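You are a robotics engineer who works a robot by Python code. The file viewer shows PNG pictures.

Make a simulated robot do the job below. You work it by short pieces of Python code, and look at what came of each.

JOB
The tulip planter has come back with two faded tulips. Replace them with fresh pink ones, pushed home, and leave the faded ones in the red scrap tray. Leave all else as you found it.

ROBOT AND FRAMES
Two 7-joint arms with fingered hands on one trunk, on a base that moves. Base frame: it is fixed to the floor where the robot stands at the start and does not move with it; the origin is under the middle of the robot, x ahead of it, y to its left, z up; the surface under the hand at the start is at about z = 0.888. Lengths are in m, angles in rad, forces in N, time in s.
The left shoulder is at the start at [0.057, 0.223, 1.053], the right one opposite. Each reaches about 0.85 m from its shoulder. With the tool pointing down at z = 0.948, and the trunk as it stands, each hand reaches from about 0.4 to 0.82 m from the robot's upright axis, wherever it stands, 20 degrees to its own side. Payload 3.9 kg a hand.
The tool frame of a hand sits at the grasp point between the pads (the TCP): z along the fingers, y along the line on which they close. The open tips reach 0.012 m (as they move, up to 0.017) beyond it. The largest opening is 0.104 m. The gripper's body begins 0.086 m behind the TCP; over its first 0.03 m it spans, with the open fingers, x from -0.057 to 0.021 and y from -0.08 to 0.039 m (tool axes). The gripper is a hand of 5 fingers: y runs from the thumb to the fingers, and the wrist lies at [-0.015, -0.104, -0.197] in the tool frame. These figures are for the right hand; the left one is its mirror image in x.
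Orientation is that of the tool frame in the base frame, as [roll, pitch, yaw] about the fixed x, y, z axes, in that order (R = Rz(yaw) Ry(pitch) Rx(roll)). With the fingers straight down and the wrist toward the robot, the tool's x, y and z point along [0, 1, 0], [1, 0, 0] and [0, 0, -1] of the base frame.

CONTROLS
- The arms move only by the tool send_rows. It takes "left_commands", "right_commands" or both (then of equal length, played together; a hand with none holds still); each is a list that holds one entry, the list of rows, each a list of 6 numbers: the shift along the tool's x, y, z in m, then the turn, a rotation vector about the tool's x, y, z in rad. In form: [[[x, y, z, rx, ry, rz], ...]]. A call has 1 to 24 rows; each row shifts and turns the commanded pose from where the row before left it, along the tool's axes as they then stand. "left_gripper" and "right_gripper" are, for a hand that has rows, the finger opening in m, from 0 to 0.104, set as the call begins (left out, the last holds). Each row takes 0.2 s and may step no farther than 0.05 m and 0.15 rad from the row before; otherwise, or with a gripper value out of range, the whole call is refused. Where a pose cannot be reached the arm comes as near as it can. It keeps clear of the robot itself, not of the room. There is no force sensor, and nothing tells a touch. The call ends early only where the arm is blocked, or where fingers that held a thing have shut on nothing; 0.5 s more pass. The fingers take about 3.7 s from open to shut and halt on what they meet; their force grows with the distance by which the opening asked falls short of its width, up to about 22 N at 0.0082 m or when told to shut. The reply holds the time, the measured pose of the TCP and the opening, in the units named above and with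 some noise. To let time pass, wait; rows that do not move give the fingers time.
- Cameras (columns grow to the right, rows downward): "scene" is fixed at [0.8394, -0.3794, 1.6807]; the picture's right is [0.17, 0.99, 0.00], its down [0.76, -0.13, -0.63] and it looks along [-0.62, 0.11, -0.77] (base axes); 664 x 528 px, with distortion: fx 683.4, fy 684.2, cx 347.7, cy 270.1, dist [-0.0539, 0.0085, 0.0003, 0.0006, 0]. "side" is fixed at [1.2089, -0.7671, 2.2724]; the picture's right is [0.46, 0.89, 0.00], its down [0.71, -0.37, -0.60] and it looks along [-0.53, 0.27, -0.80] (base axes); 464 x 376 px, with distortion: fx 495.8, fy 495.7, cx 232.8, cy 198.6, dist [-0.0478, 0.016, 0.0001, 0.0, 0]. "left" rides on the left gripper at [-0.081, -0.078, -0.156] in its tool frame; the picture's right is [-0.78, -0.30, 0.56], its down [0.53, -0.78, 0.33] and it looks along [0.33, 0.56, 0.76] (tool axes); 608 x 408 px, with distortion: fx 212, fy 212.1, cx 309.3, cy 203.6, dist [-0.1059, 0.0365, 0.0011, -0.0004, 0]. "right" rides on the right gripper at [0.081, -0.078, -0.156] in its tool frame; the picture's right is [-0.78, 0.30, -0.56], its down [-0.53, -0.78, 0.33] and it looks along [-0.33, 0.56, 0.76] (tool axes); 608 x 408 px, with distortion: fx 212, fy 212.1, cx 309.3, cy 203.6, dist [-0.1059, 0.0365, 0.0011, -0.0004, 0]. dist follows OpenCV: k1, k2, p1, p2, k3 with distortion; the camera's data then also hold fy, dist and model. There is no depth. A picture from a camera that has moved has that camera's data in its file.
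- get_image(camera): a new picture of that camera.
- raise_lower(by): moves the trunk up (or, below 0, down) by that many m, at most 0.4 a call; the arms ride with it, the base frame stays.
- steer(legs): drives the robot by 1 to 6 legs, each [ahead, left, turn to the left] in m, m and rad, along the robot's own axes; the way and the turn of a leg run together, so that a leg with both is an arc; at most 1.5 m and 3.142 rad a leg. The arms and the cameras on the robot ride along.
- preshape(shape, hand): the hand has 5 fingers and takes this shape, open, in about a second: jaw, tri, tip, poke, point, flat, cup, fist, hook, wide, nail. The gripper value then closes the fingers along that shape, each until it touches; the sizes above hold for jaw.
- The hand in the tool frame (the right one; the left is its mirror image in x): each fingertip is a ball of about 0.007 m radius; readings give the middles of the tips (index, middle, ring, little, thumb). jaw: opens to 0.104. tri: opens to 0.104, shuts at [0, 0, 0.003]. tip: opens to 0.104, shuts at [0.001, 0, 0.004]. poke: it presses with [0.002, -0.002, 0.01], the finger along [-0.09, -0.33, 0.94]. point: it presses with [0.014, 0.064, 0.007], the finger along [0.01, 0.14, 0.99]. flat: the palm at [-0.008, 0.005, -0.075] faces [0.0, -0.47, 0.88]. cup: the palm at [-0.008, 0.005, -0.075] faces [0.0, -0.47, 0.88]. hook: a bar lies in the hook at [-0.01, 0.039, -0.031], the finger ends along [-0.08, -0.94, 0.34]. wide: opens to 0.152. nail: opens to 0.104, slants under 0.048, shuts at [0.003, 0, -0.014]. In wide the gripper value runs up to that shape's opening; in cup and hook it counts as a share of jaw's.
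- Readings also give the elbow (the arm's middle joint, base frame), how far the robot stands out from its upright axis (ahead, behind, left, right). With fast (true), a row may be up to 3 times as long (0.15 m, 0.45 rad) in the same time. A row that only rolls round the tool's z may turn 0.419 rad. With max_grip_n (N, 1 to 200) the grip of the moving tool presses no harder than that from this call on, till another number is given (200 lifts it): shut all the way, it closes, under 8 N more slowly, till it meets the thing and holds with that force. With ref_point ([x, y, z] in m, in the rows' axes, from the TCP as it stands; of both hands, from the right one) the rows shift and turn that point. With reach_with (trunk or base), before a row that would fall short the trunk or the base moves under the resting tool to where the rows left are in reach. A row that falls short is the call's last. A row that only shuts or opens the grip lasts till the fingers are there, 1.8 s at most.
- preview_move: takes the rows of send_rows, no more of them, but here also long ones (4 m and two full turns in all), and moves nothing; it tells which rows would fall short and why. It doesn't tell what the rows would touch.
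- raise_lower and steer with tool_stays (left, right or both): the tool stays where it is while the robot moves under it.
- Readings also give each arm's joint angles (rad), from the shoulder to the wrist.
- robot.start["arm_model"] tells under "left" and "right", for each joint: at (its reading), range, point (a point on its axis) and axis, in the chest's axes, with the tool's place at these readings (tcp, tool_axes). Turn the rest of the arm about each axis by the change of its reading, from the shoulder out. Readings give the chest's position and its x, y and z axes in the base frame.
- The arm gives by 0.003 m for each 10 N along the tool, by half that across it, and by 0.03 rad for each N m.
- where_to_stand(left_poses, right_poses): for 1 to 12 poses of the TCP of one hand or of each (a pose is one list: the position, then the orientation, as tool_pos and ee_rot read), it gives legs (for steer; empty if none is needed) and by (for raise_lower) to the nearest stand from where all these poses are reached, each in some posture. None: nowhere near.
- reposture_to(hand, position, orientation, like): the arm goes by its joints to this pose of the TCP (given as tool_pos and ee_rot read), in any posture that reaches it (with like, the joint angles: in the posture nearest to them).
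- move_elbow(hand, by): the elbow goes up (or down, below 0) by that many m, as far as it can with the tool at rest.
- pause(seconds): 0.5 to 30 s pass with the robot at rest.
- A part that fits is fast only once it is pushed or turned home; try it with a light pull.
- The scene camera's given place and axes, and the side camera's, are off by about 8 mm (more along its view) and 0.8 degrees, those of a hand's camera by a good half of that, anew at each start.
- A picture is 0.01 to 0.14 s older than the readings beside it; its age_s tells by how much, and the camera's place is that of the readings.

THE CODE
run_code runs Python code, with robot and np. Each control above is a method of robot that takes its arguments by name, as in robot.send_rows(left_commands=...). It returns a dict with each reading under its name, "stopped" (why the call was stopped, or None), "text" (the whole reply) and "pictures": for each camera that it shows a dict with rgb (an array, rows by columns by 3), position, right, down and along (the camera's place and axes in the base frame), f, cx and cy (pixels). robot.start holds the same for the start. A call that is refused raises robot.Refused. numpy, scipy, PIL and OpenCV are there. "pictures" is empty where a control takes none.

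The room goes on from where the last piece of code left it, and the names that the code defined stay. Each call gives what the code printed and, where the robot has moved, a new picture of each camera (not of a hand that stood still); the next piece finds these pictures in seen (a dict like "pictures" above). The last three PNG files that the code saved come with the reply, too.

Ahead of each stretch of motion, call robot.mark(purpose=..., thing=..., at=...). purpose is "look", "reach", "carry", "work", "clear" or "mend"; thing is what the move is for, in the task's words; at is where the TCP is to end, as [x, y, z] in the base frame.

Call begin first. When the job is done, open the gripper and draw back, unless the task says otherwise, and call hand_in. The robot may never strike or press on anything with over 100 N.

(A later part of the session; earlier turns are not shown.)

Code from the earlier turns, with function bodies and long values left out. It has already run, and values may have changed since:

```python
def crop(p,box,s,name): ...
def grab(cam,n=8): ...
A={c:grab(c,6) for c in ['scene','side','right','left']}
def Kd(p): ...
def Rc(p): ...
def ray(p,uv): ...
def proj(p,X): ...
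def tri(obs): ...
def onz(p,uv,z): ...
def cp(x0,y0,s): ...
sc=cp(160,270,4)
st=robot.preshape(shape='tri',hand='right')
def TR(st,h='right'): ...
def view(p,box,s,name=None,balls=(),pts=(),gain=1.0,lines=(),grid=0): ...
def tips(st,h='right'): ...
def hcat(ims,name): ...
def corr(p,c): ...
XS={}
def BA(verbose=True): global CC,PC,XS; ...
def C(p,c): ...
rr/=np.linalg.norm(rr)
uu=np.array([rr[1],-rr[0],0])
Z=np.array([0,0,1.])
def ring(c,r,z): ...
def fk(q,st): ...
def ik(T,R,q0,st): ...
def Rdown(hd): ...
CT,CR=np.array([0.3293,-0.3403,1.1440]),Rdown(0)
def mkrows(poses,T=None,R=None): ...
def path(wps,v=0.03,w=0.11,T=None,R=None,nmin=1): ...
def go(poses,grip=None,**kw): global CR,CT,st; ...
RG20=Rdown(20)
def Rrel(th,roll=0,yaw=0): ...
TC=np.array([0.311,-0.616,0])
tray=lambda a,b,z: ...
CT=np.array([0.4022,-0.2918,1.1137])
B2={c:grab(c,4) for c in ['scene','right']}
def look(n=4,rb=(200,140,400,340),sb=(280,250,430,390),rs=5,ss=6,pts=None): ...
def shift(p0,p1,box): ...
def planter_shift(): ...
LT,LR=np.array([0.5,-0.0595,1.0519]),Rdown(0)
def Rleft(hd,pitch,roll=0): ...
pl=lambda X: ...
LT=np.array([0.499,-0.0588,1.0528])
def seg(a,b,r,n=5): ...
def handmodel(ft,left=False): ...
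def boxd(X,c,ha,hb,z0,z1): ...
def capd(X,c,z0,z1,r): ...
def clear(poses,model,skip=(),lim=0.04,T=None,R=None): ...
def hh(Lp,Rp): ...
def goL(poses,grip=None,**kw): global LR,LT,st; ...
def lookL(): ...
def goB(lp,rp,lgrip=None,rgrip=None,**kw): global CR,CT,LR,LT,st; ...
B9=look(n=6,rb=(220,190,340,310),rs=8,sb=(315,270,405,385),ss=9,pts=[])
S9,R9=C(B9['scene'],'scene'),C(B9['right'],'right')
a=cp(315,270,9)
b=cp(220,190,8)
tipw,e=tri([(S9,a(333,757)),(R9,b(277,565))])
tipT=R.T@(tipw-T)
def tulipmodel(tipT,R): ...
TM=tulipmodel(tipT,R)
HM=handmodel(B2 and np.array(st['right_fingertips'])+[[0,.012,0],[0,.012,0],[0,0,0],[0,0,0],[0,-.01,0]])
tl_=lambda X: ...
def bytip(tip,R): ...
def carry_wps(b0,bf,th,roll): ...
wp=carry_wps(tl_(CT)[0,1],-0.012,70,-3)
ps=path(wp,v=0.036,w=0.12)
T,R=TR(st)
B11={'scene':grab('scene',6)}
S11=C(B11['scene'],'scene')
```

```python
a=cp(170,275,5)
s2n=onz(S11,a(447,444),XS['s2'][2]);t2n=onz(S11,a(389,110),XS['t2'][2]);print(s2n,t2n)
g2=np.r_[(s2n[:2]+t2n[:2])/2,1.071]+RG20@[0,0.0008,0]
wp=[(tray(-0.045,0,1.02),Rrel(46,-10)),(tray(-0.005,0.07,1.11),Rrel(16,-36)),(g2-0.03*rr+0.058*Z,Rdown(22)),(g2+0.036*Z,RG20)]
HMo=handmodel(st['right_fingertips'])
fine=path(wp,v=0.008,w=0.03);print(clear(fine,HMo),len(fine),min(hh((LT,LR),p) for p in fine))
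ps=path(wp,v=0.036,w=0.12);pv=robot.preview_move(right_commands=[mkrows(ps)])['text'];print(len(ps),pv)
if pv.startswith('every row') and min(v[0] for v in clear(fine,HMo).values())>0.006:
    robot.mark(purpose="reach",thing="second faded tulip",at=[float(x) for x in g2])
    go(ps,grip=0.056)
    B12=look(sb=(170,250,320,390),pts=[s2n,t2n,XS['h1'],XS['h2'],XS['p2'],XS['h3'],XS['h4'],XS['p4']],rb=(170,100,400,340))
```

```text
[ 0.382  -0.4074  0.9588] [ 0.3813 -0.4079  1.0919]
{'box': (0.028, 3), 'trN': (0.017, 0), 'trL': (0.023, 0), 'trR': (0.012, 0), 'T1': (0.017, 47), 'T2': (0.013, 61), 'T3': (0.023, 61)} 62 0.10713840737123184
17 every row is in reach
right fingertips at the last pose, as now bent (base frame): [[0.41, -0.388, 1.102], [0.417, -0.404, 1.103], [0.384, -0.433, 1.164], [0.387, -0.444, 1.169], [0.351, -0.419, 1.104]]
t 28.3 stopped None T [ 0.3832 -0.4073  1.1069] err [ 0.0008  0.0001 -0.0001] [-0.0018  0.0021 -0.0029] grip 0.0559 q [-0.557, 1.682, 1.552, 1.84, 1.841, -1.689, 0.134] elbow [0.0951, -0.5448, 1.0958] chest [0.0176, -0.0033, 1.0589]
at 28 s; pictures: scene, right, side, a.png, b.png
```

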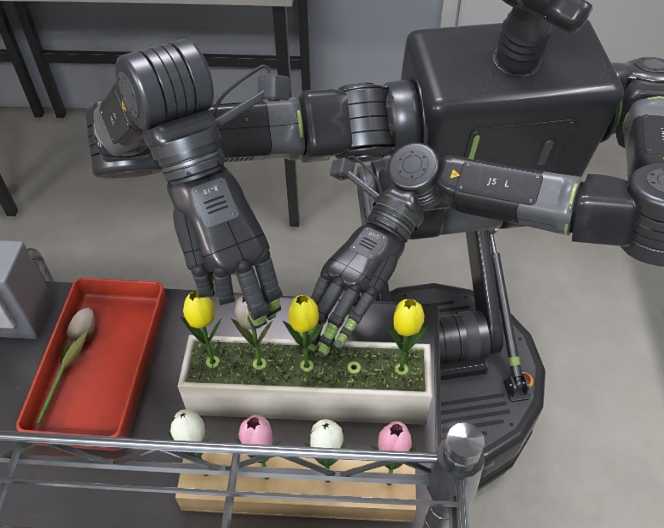

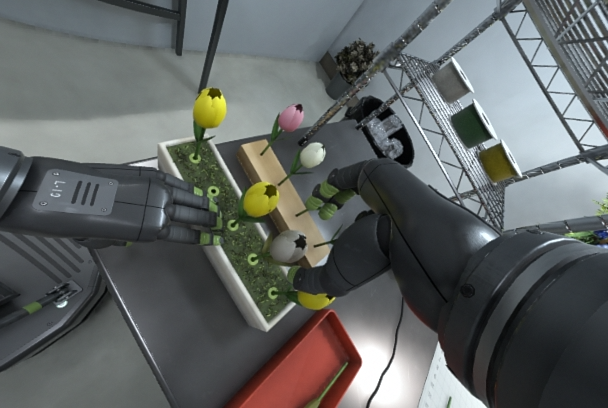

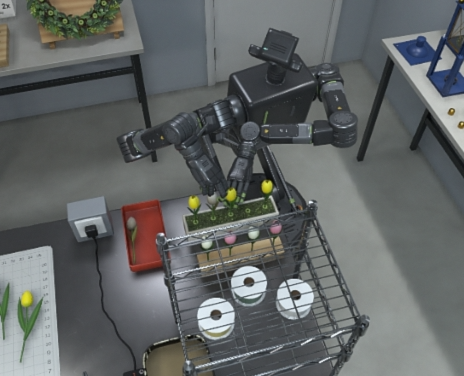

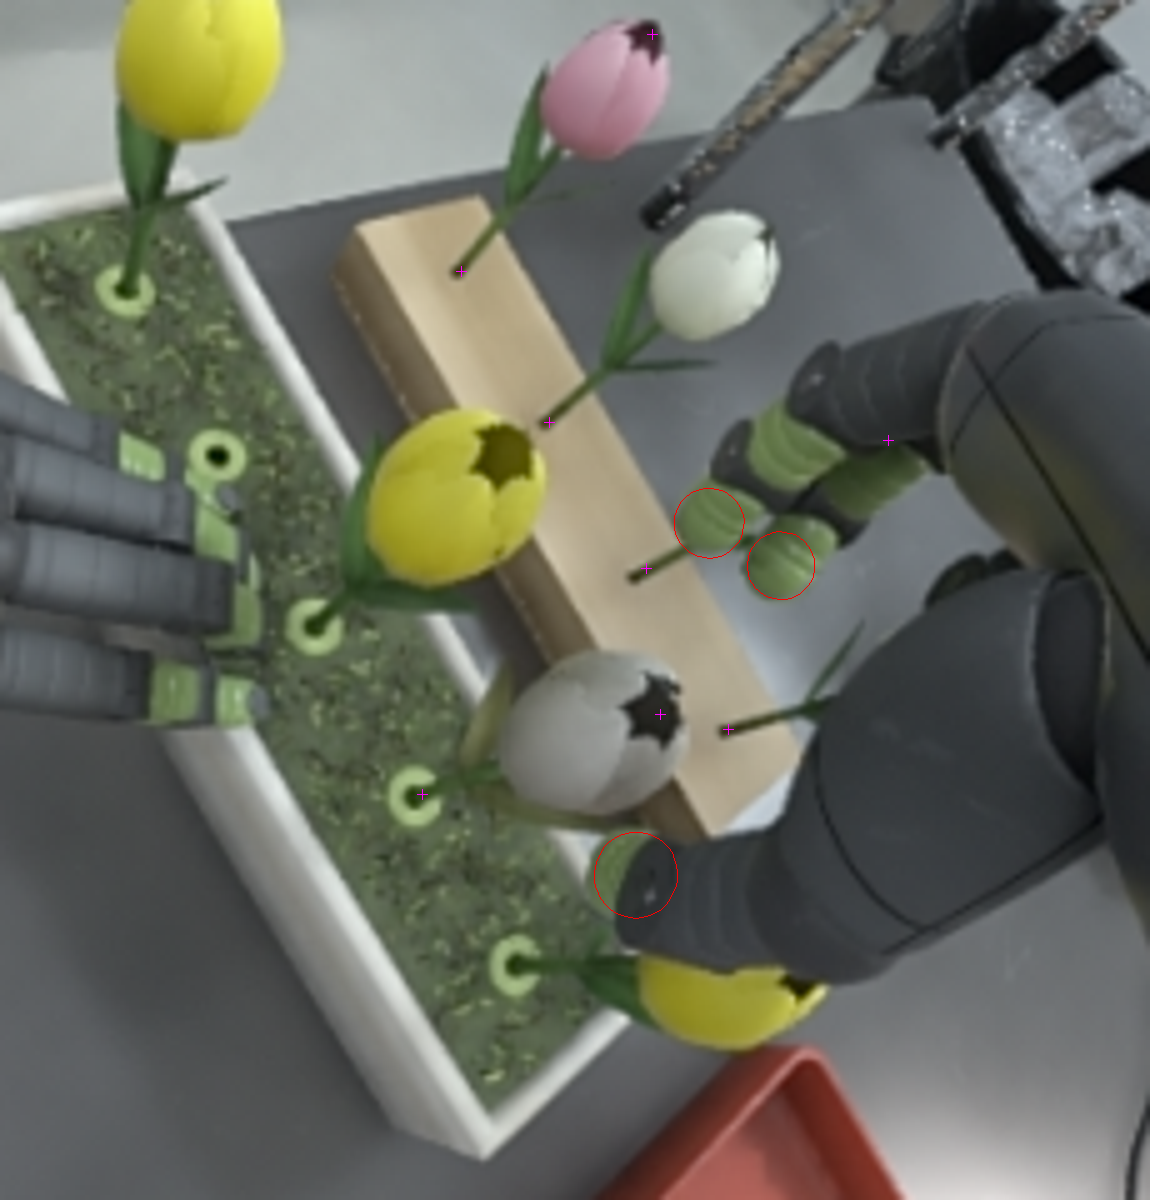

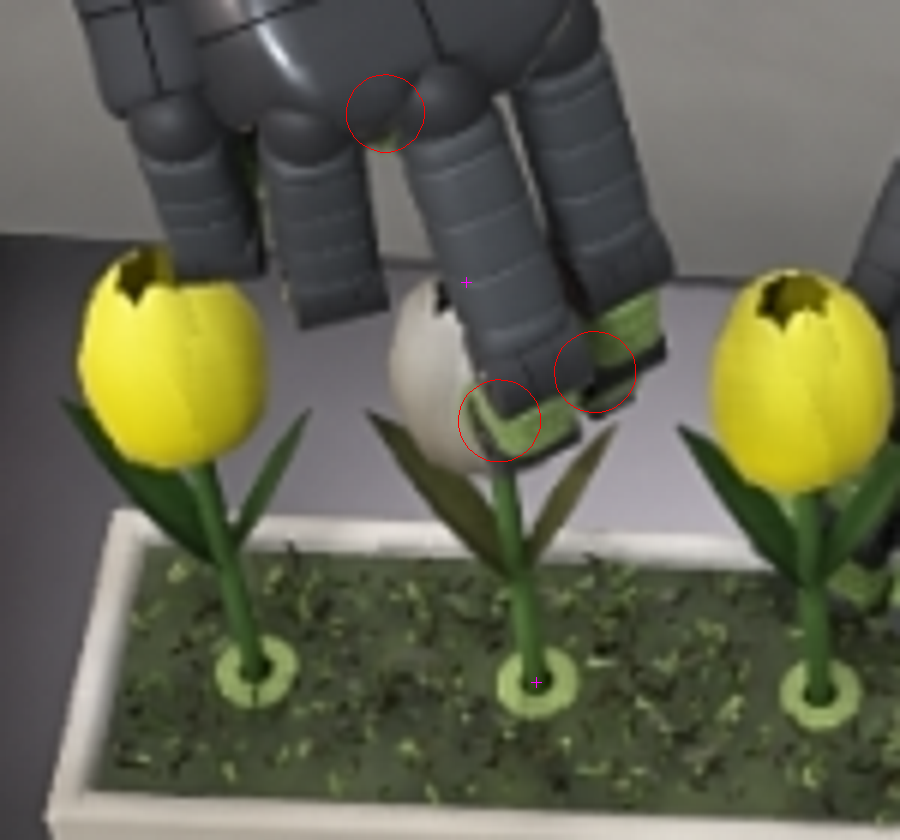

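```python
g2=g2+[-0.0005,0,0]
go(path([(g2,RG20)],v=0.018),grip=0.05)
go([(CT,CR)],grip=0.0,max_grip_n=15)
print(st['right_fingertips'])
s0=planter_shift();print(s0)
Bg2={c:grab(c,6) for c in ['scene','right','left']};Bg2['st']=st
if 0.02<st['right_grip_width']<0.028:
    robot.mark(purpose="work",thing="second faded tulip",at=[float(x) for x in g2+[0,0,0.065]])
    go([(g2+[0,0,d],RG20) for d in (0.002,0.005,0.008,0.012,0.016)])
    s=planter_shift();print(s)
    if max(np.abs(s[0][:2]-s0[0][:2]).max(),np.abs(s[1][:2]-s0[1][:2]).max())<2.5 and st['right_grip_width']>0.019:
        go(path([(g2+[0,0,0.065],RG20)],v=0.016))
print(planter_shift(),st['right_fingertips'])
B13=look(n=6,rb=(220,190,340,310),rs=8,sb=(210,265,310,385),ss=8,pts=[])
B13['left']=grab('left',6)
view(B13['left'],(200,20,400,220),5,'c.png',gain=1.4)
```

```text
t 29.5 stopped None T [ 0.3804 -0.4069  1.0709] err [-0.0015  0.0005 -0.0001] [-0.0037  0.0014 -0.0009] grip 0.0499 q [-0.581, 1.604, 1.501, 1.927, 1.813, -1.618, 0.124] elbow [0.0798, -0.5492, 1.0753] chest [0.0175, -0.0032, 1.059]
t 31.4 stopped None T [ 0.3804 -0.4072  1.0707] err [-0.0015  0.0002 -0.0003] [-0.0018  0.0021 -0.0029] grip 0.0253 q [-0.581, 1.604, 1.501, 1.927, 1.813, -1.618, 0.126] elbow [0.0798, -0.5492, 1.0753] chest [0.0176, -0.0035, 1.0589]
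[[0.0084, 0.0184, 0.0042], [-0.0087, 0.0183, 0.0025], [-0.0242, -0.0077, -0.0612], [-0.0366, -0.008, -0.067], [0.0007, -0.0205, 0.0031]]
(array([-0.8418,  1.4664,  0.9696]), array([-0.498 ,  0.4697,  0.9626]))
t 33.3 stopped None T [ 0.3835 -0.4075  1.0867] err [ 0.0016 -0.0001 -0.0003] [-0.0011  0.0002 -0.0009] grip 0.0245 q [-0.557, 1.635, 1.51, 1.892, 1.827, -1.648, 0.129] elbow [0.0868, -0.5499, 1.0809] chest [0.0177, -0.0033, 1.0589]
(array([-0.9023,  2.8826,  0.9739]), array([-0.2606,  0.3061,  0.9774]))
t 34.8 stopped None T [ 0.3824 -0.407   1.1357] err [ 0.0005  0.0004 -0.0003] [-0.0018  0.0021 -0.0009] grip 0.0245 q [-0.571, 1.744, 1.63, 1.765, 1.855, -1.752, 0.138] elbow [0.1066, -0.5417, 1.1095] chest [0.0179, -0.0033, 1.0587]
(array([-0.9181,  2.8781,  0.9794]), array([-0.2683,  0.2929,  0.9773])) [[0.0084, 0.0184, 0.0042], [-0.0093, 0.0183, 0.0038], [-0.0247, -0.0045, -0.0655], [-0.0367, -0.0049, -0.0689], [0.0007, -0.0205, 0.0031]]
at 35 s; pictures: scene, right, side, a.png, b.png, c.png
```

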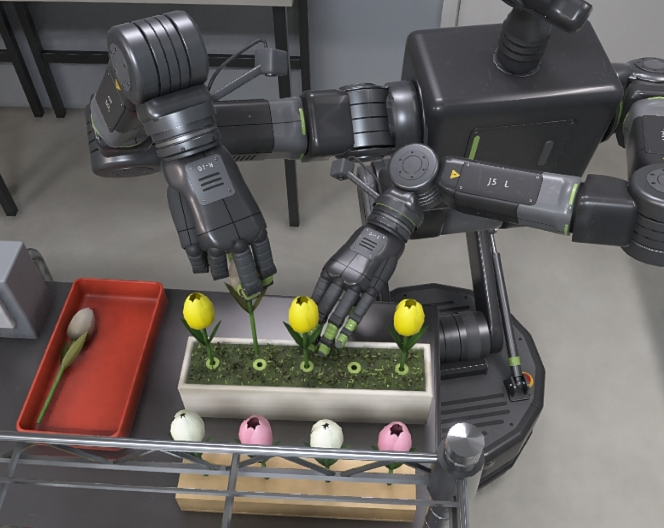

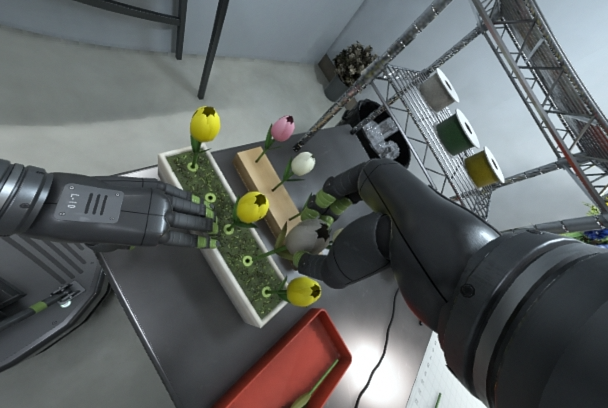

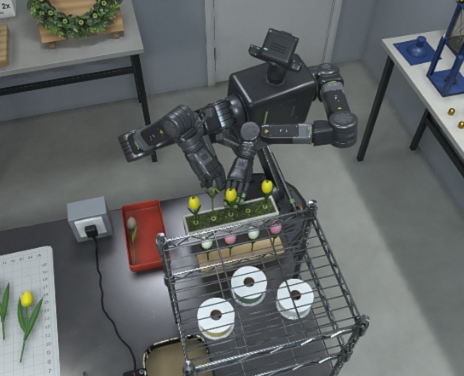

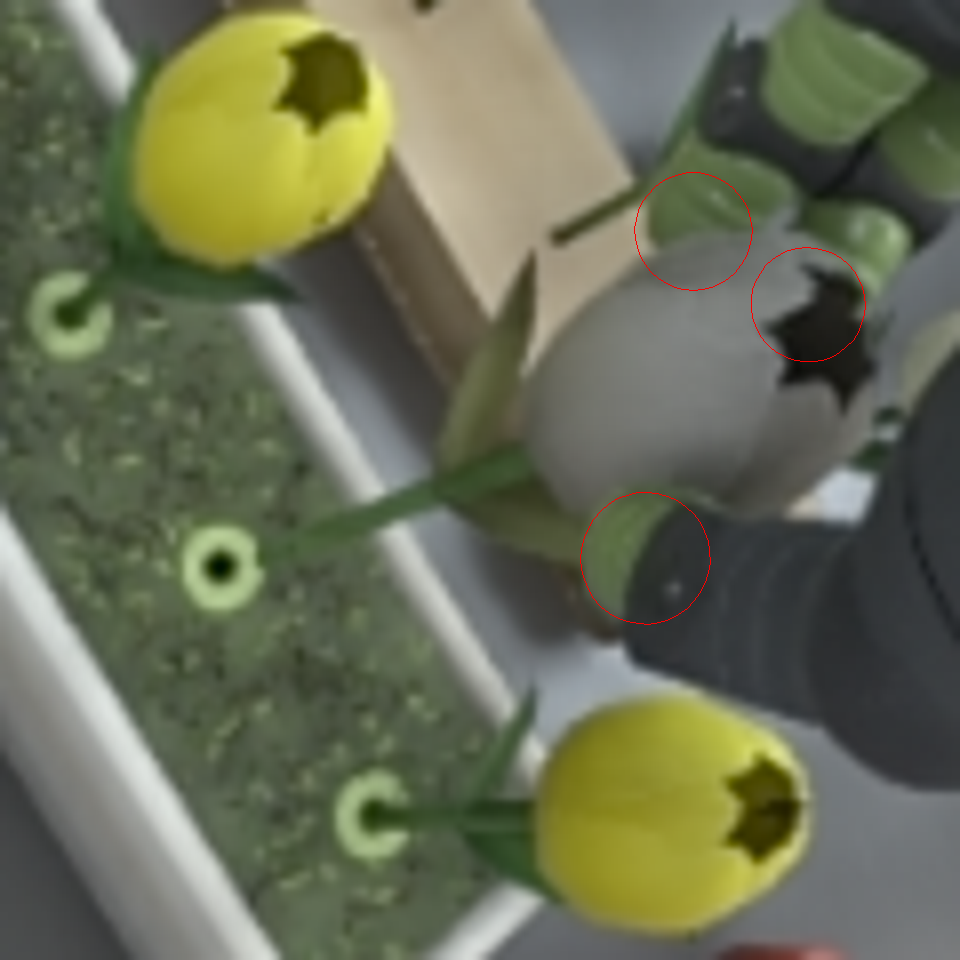

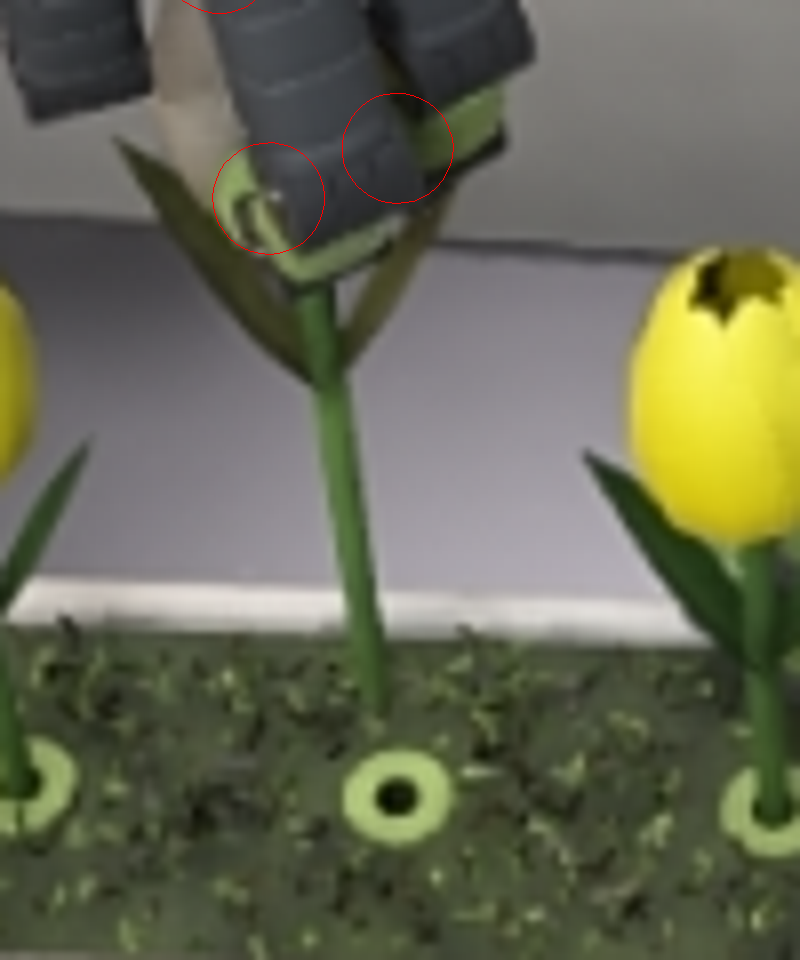

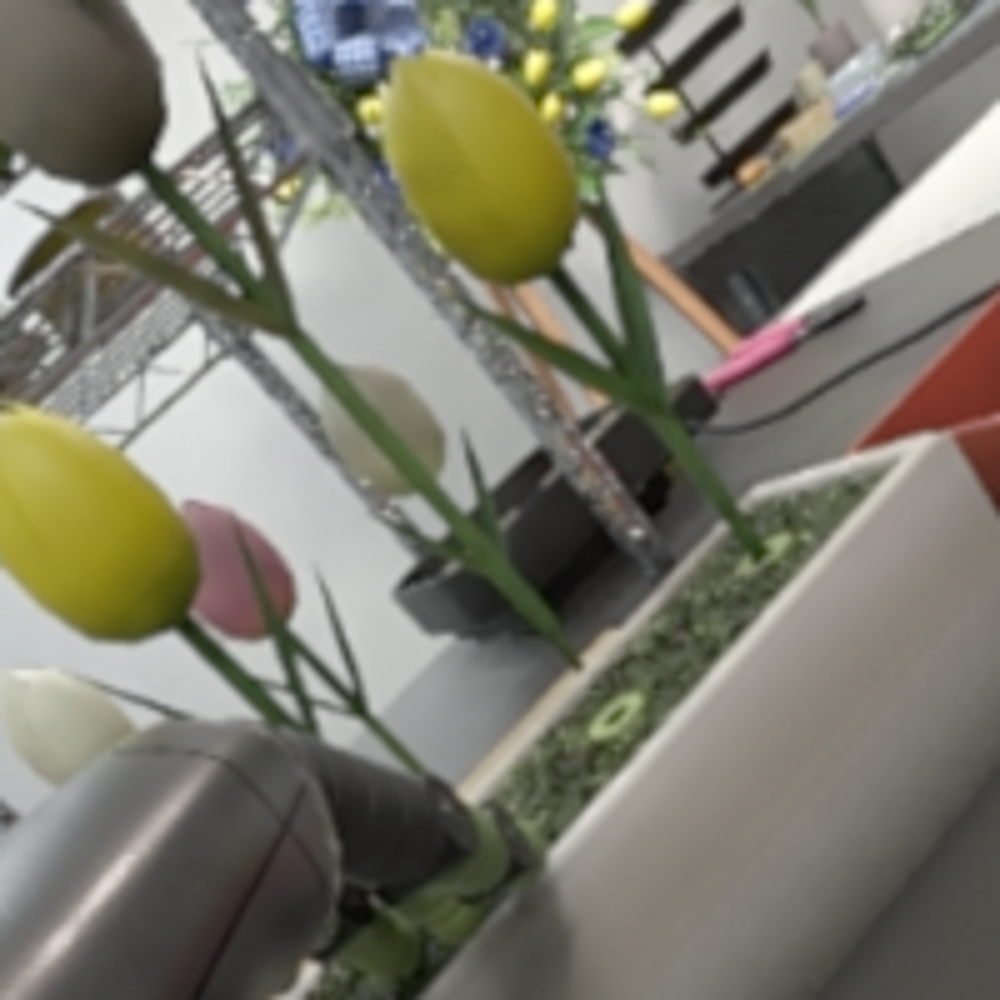

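```python
S13,R13,L13=C(B13['scene'],'scene'),C(B13['right'],'right'),C(B13['left'],'left')
a=cp(210,265,8);b=cp(220,190,8);c=cp(200,20,5)
tipw,e=tri([(S13,a(377,706)),(R13,b(262,558)),(L13,c(568,650))]);print(tipw,e)
print('socket',tri([(S13,a(398,797)),(R13,b(221,567)),(L13,c(617,716))]))
T,R=TR(st);tipT=R.T@(tipw-T);print('tip in tool',tipT)
tipT[2]=0.152
TM=tulipmodel(tipT,R)
b0=tl_(CT)[0,1]
wp=[bytip(tray(0.068,b0-0.006,0.99),Rdown(20)),bytip(tray(0.09,0.145,0.985),Rrel(2,-48)),bytip(tray(0.085,0.06,0.96),Rrel(18,-30)),bytip(tray(0.08,0.02,0.92),Rrel(45,-8)),bytip(tray(0.079,0.013,0.8955),Rrel(71,-3))]
fine=path(wp,v=0.008,w=0.03);ps=path(wp,v=0.036,w=0.12)
c1,c2=clear(fine,HM,skip=['T4','T2']),clear(fine,TM,skip=['T4','T2','table']);print(len(ps),c1,c2,wp[-1][0])
pv=robot.preview_move(right_commands=[mkrows(ps)])['text'];print(pv)
if pv.startswith('every row') and min(v[0] for v in list(c1.values())+list(c2.values()))>0.005:
    robot.mark(purpose="carry",thing="second faded tulip",at=[float(x) for x in wp[-1][0]])
    go(ps)
    T,R=TR(st)
    B14=look(rb=(150,130,400,350),rs=3,sb=(0,220,220,460),ss=4,pts=[T+R@tipT])
```

```text
[ 0.3817 -0.408   0.9801] [array([0.2, 0.9]), array([-0.6,  1. ]), array([-1. , -0.4])]
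socket (array([ 0.383 , -0.4072,  0.9586]), [array([-0. , -0.1]), array([0.1, 0.5]), array([-0.5,  0.5])])
tip in tool [-0.0005 -0.0006  0.1556]
18 {'T1': (0.036, 10), 'trL': (0.006, 66), 'trN': (0.01, 66), 'trR': (0.018, 66)} {'planter': (0.021, 0), 'T1': (0.021, 0), 'T3': (0.022, 0), 'trL': (0.021, 35), 'trF': (0.03, 60), 'trN': (0.027, 66)} [ 0.2502 -0.5895  0.9445]
every row is in reach
right fingertips at the last pose, as now bent (base frame): [[0.255, -0.571, 0.936], [0.261, -0.574, 0.953], [0.197, -0.585, 0.989], [0.196, -0.585, 1.002], [0.248, -0.611, 0.943]]
t 39.5 stopped None T [ 0.2495 -0.591   0.9442] err [-0.0007 -0.0015 -0.0003] [-0.0007 -0.0006 -0.0024] grip 0.0252 q [-0.33, 0.656, 1.543, 1.768, 2.049, -1.672, -2.196] elbow [-0.0612, -0.4414, 0.8331] chest [0.0177, -0.003, 1.0595]
at 40 s; pictures: scene, right, side, a.png, b.png
```

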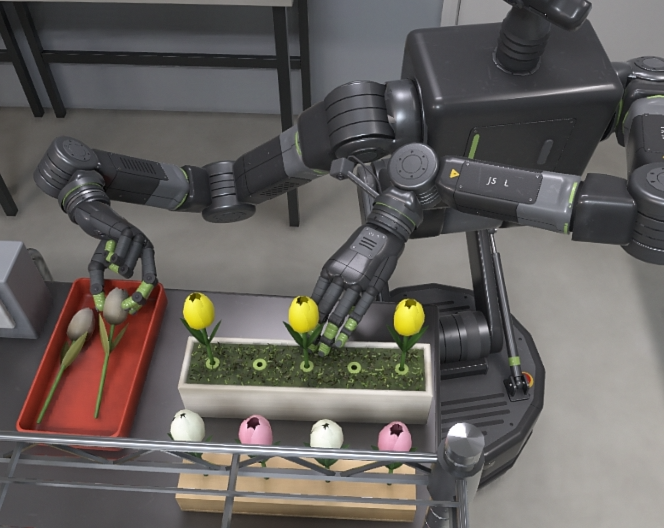

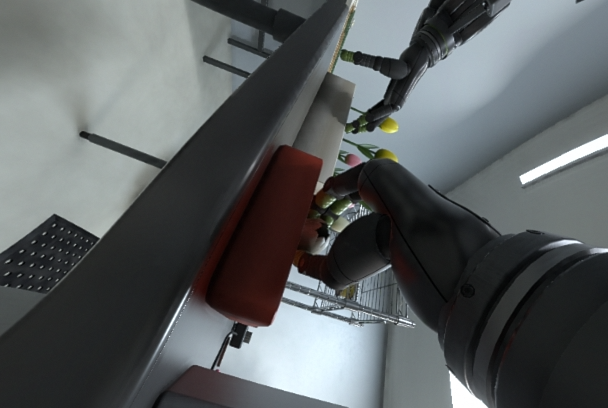

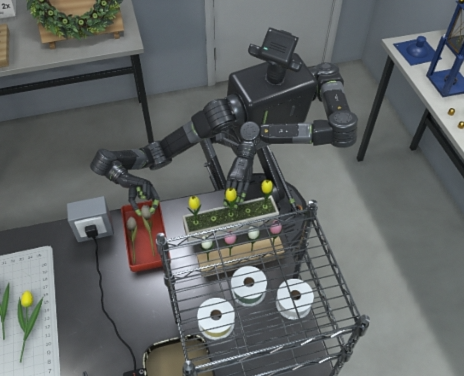

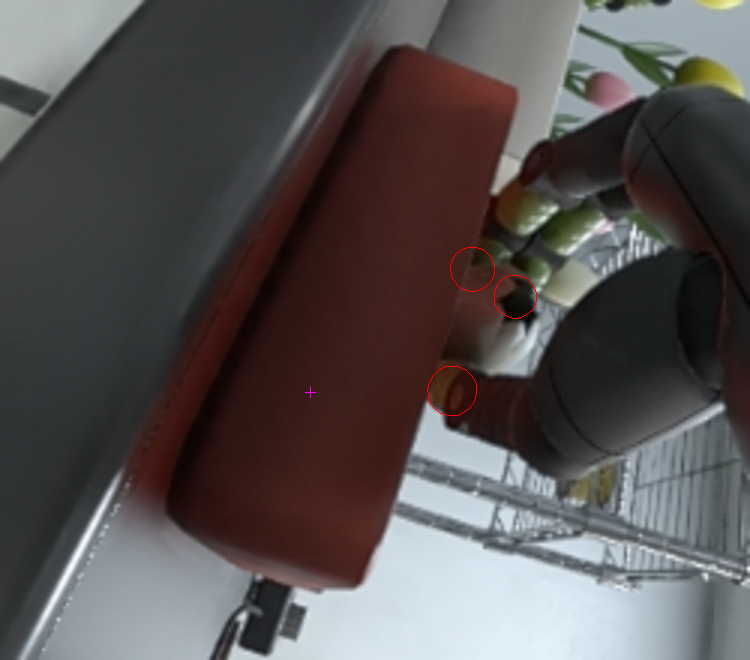

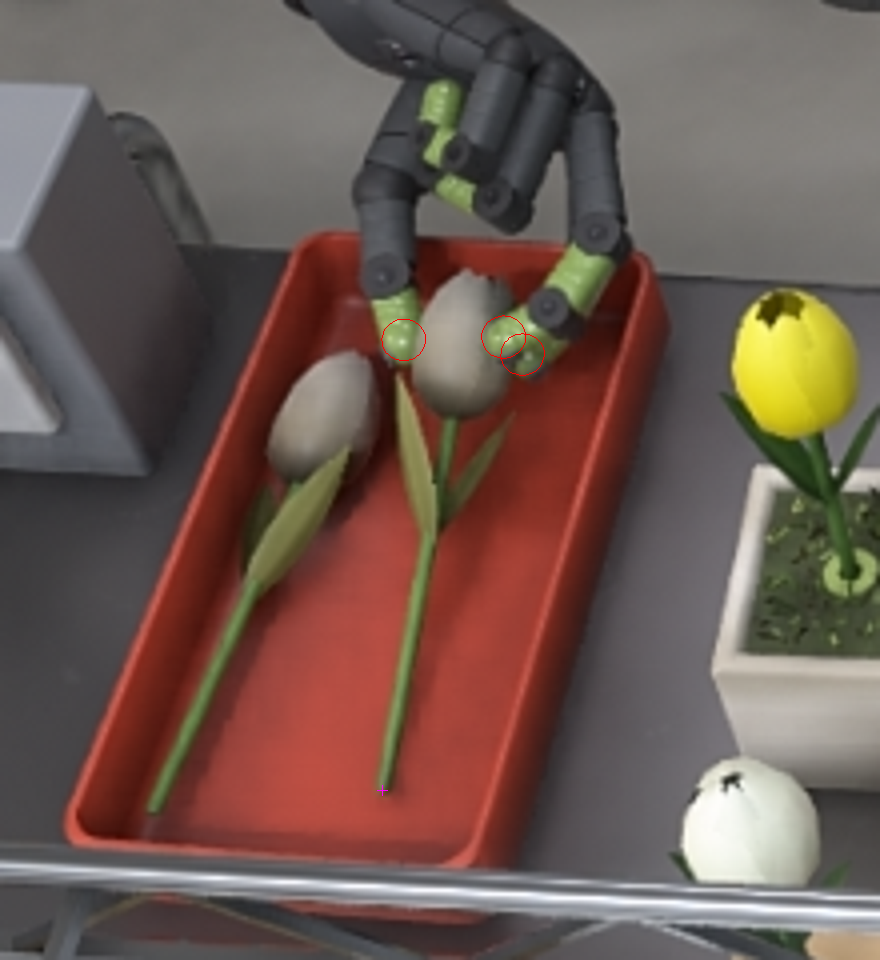

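```python
robot.mark(purpose="clear",thing="second faded tulip",at=[float(x) for x in CT])
go([(CT,CR)],grip=0.045)
B15={c:grab(c,10) for c in ['scene','left','side']};S15=C(B15['scene'],'scene')
p2=onz(S15,sc(373,610),1.0668);h2=onz(S15,sc(428,833),0.9258);print(p2,h2)
f2=np.r_[(p2*0.82+h2*0.18)[:2],1.0455]+RG20@[0,0.0005,0]
wp=[(tray(-0.035,0.012,1.02),Rrel(46,-10)),(tray(0.06,0.06,1.09),Rrel(16,-36)),(f2-0.03*rr-0.015*uu+0.058*Z,Rdown(22)),(f2+0.038*Z,RG20)]
fine=path(wp,v=0.008,w=0.03);c1=clear(fine,HMo,skip=['T2','T4'],lim=0.08);print(c1,len(fine))
ps=path(wp,v=0.036,w=0.12);pv=robot.preview_move(right_commands=[mkrows(ps)])['text'];print(len(ps),pv)
if pv.startswith('every row') and min(v[0] for v in c1.values())>0.005:
    robot.mark(purpose="reach",thing="fresh pink tulip",at=[float(x) for x in f2])
    go(ps,grip=0.056)
    B16=look(sb=(170,360,320,500),pts=[XS['h1'],h2,p2,XS['h3'],XS['h4'],XS['p4']],rb=(170,100,400,340))
```

```text
t 41.2 stopped None T [ 0.2496 -0.5909  0.9443] err [-0.0006 -0.0014 -0.0002] [-0.0007 -0.0006 -0.0024] grip 0.0446 q [-0.33, 0.656, 1.543, 1.77, 2.049, -1.672, -2.196] elbow [-0.0612, -0.4414, 0.8331] chest [0.0177, -0.0031, 1.0595]
[ 0.517  -0.4145  1.0668] [ 0.515  -0.4125  0.9258]
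{'table': (0.042, 0), 'box': (0.043, 4), 'trN': (0.013, 0), 'trL': (0.007, 0), 'trR': (0.02, 0), 'T1': (0.048, 53), 'F1': (0.02, 54), 'F2': (0.014, 64), 'F3': (0.032, 66), 'rack': (0.077, 66)} 67
18 every row is in reach
right fingertips at the last pose, as now bent (base frame): [[0.542, -0.395, 1.08], [0.548, -0.413, 1.08], [0.519, -0.44, 1.14], [0.522, -0.451, 1.147], [0.489, -0.423, 1.081]]
t 46.1 stopped None T [ 0.517  -0.4141  1.083 ] err [-0.0001 -0.0001 -0.0005] [-0.0005  0.0015 -0.0009] grip 0.0558 q [-0.787, 1.939, 1.492, 1.475, 1.777, -1.447, -0.031] elbow [0.1695, -0.5224, 1.1294] chest [0.0187, -0.003, 1.0584]
at 46 s; pictures: scene, right, side, a.png, b.png
```

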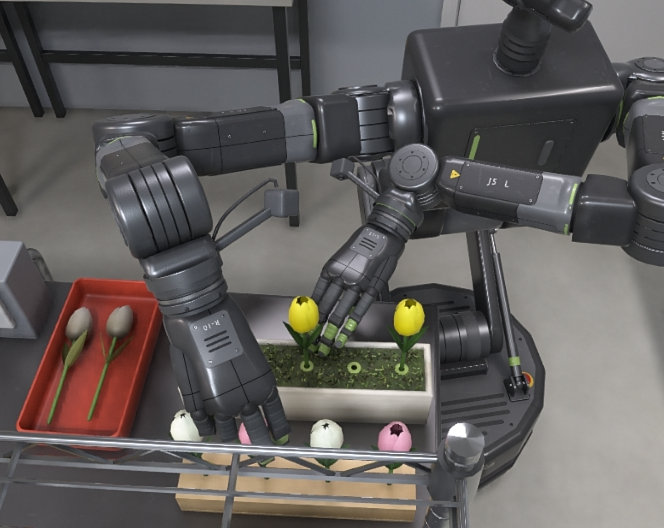

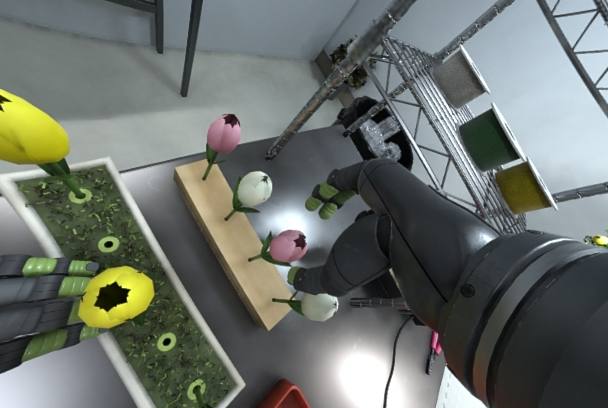

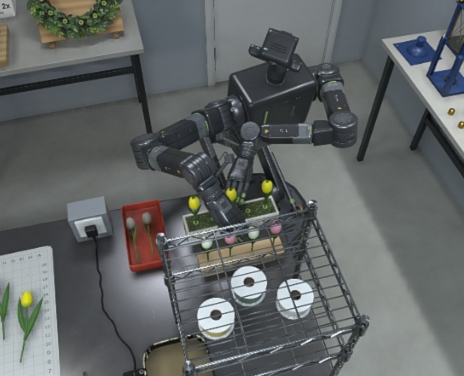

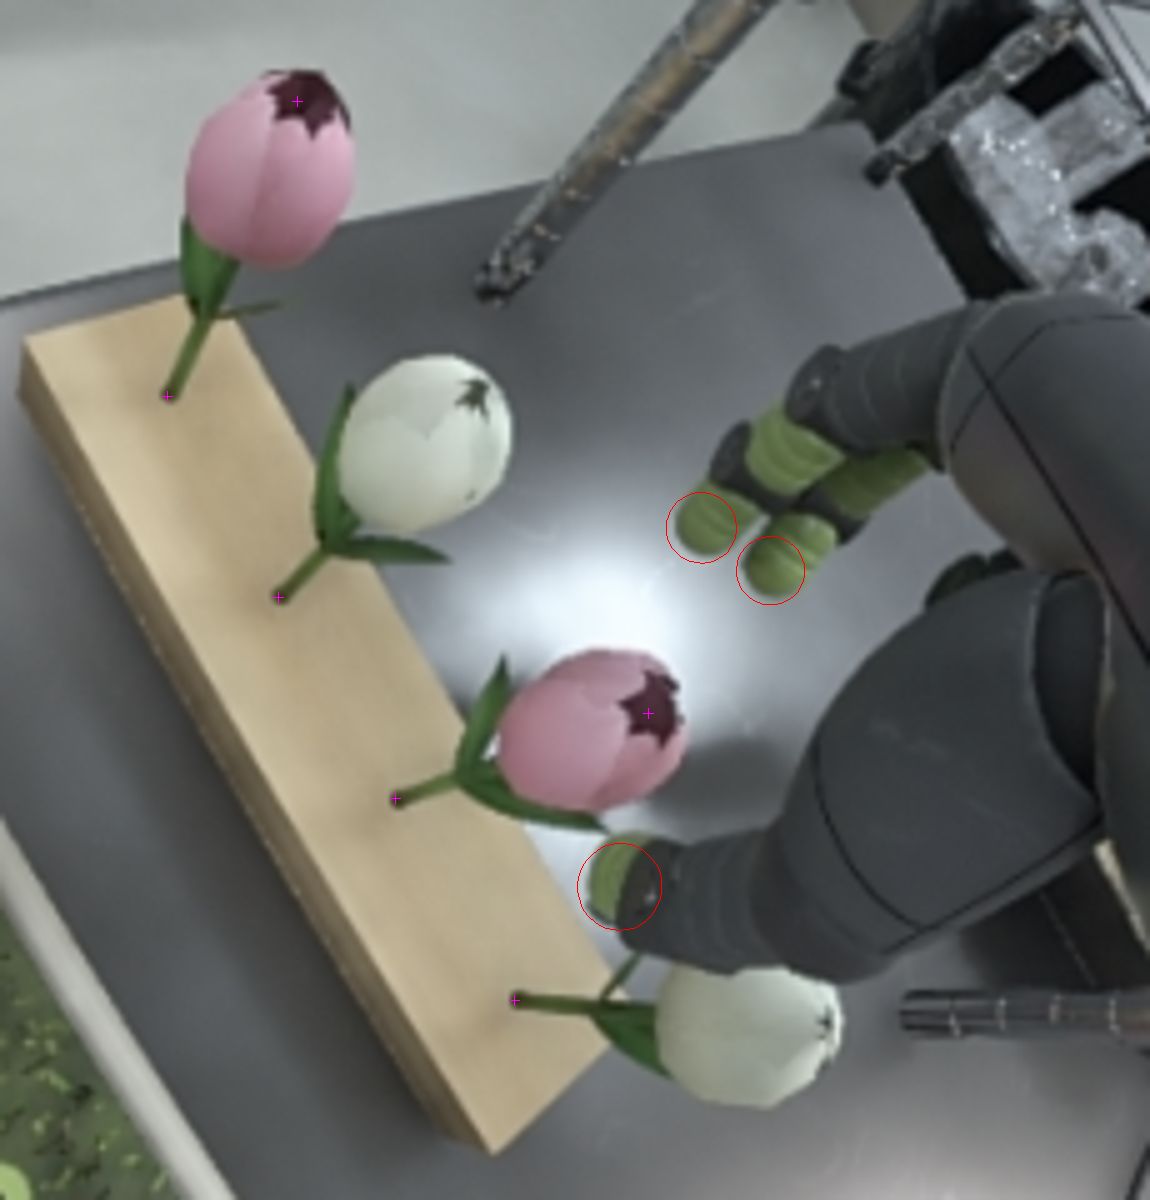

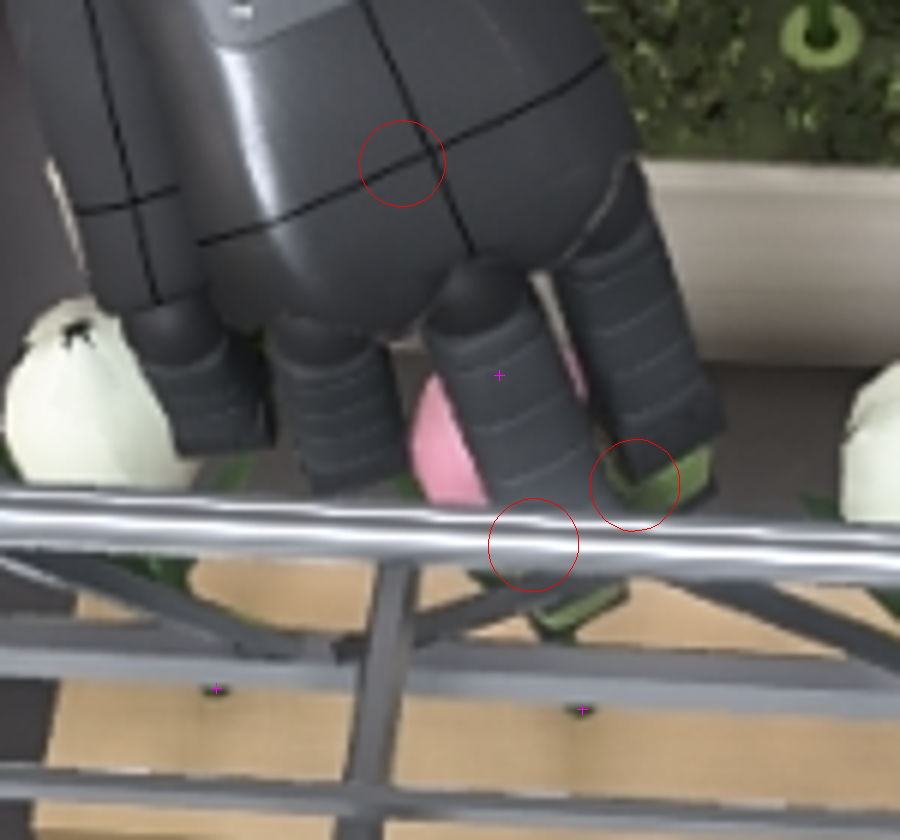

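```python
def stand_shift():
    p=grab('scene',2);return shift(A['scene'],p,(170,497,205,513)),shift(A['scene'],p,(385,462,425,513))
f2=f2+[0.0006,-0.0003,0]
go(path([(f2,RG20)],v=0.018),grip=0.048)
go([(CT,CR)],grip=0.0,max_grip_n=15)
print(st['right_fingertips'])
if 0.02<st['right_grip_width']<0.028:
    robot.mark(purpose="carry",thing="fresh pink tulip",at=[0.383,-0.4072,1.13])
    ax=(p2-h2)/(p2-h2)[2]
    go([(f2+ax*d,RG20) for d in (0.003,0.009,0.017,0.027,0.04,0.05)])
print(stand_shift(),st['right_fingertips'])
B17=look(n=6,rb=(220,190,340,310),rs=8,sb=(190,380,310,510),ss=7,pts=[])
B17['left']=grab('left',6)
view(B17['left'],(180,60,340,220),6,'c.png',gain=1.4)
```

```text
t 47.2 stopped None T [ 0.5187 -0.4138  1.0463] err [0.001  0.0005 0.0008] [-0.0031  0.0027 -0.0009] grip 0.0477 q [-0.817, 1.887, 1.436, 1.553, 1.763, -1.358, -0.023] elbow [0.1584, -0.5292, 1.1166] chest [0.019, -0.0031, 1.0579]
t 49.1 stopped None T [ 0.5187 -0.4138  1.0464] err [0.001  0.0005 0.0009] [-0.0031  0.0027 -0.0009] grip 0.0256 q [-0.817, 1.887, 1.436, 1.552, 1.763, -1.358, -0.023] elbow [0.1584, -0.5292, 1.1166] chest [0.0189, -0.003, 1.0579]
[[0.0094, 0.0183, 0.0036], [-0.008, 0.0187, 0.0031], [-0.0254, -0.0062, -0.0599], [-0.0363, -0.0086, -0.0659], [0.0, -0.0232, 0.0032]]
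t 50.8 stopped None T [ 0.5173 -0.4148  1.0954] err [-0.0011  0.0002 -0.0001] [-0.0005  0.0015 -0.0009] grip 0.0226 q [-0.731, 1.962, 1.449, 1.44, 1.799, -1.457, -0.044] elbow [0.1706, -0.519, 1.1391] chest [0.0193, -0.0034, 1.0582]
(array([0.105 , 0.0535, 0.9565]), array([ 0.0127, -0.0032,  0.9992])) [[0.0094, 0.0183, 0.0036], [-0.0086, 0.0165, 0.0038], [-0.0254, -0.0047, -0.0664], [-0.0368, -0.005, -0.0708], [-0.0007, -0.0215, 0.0031]]
at 51 s; pictures: scene, right, side, a.png, b.png, c.png
```

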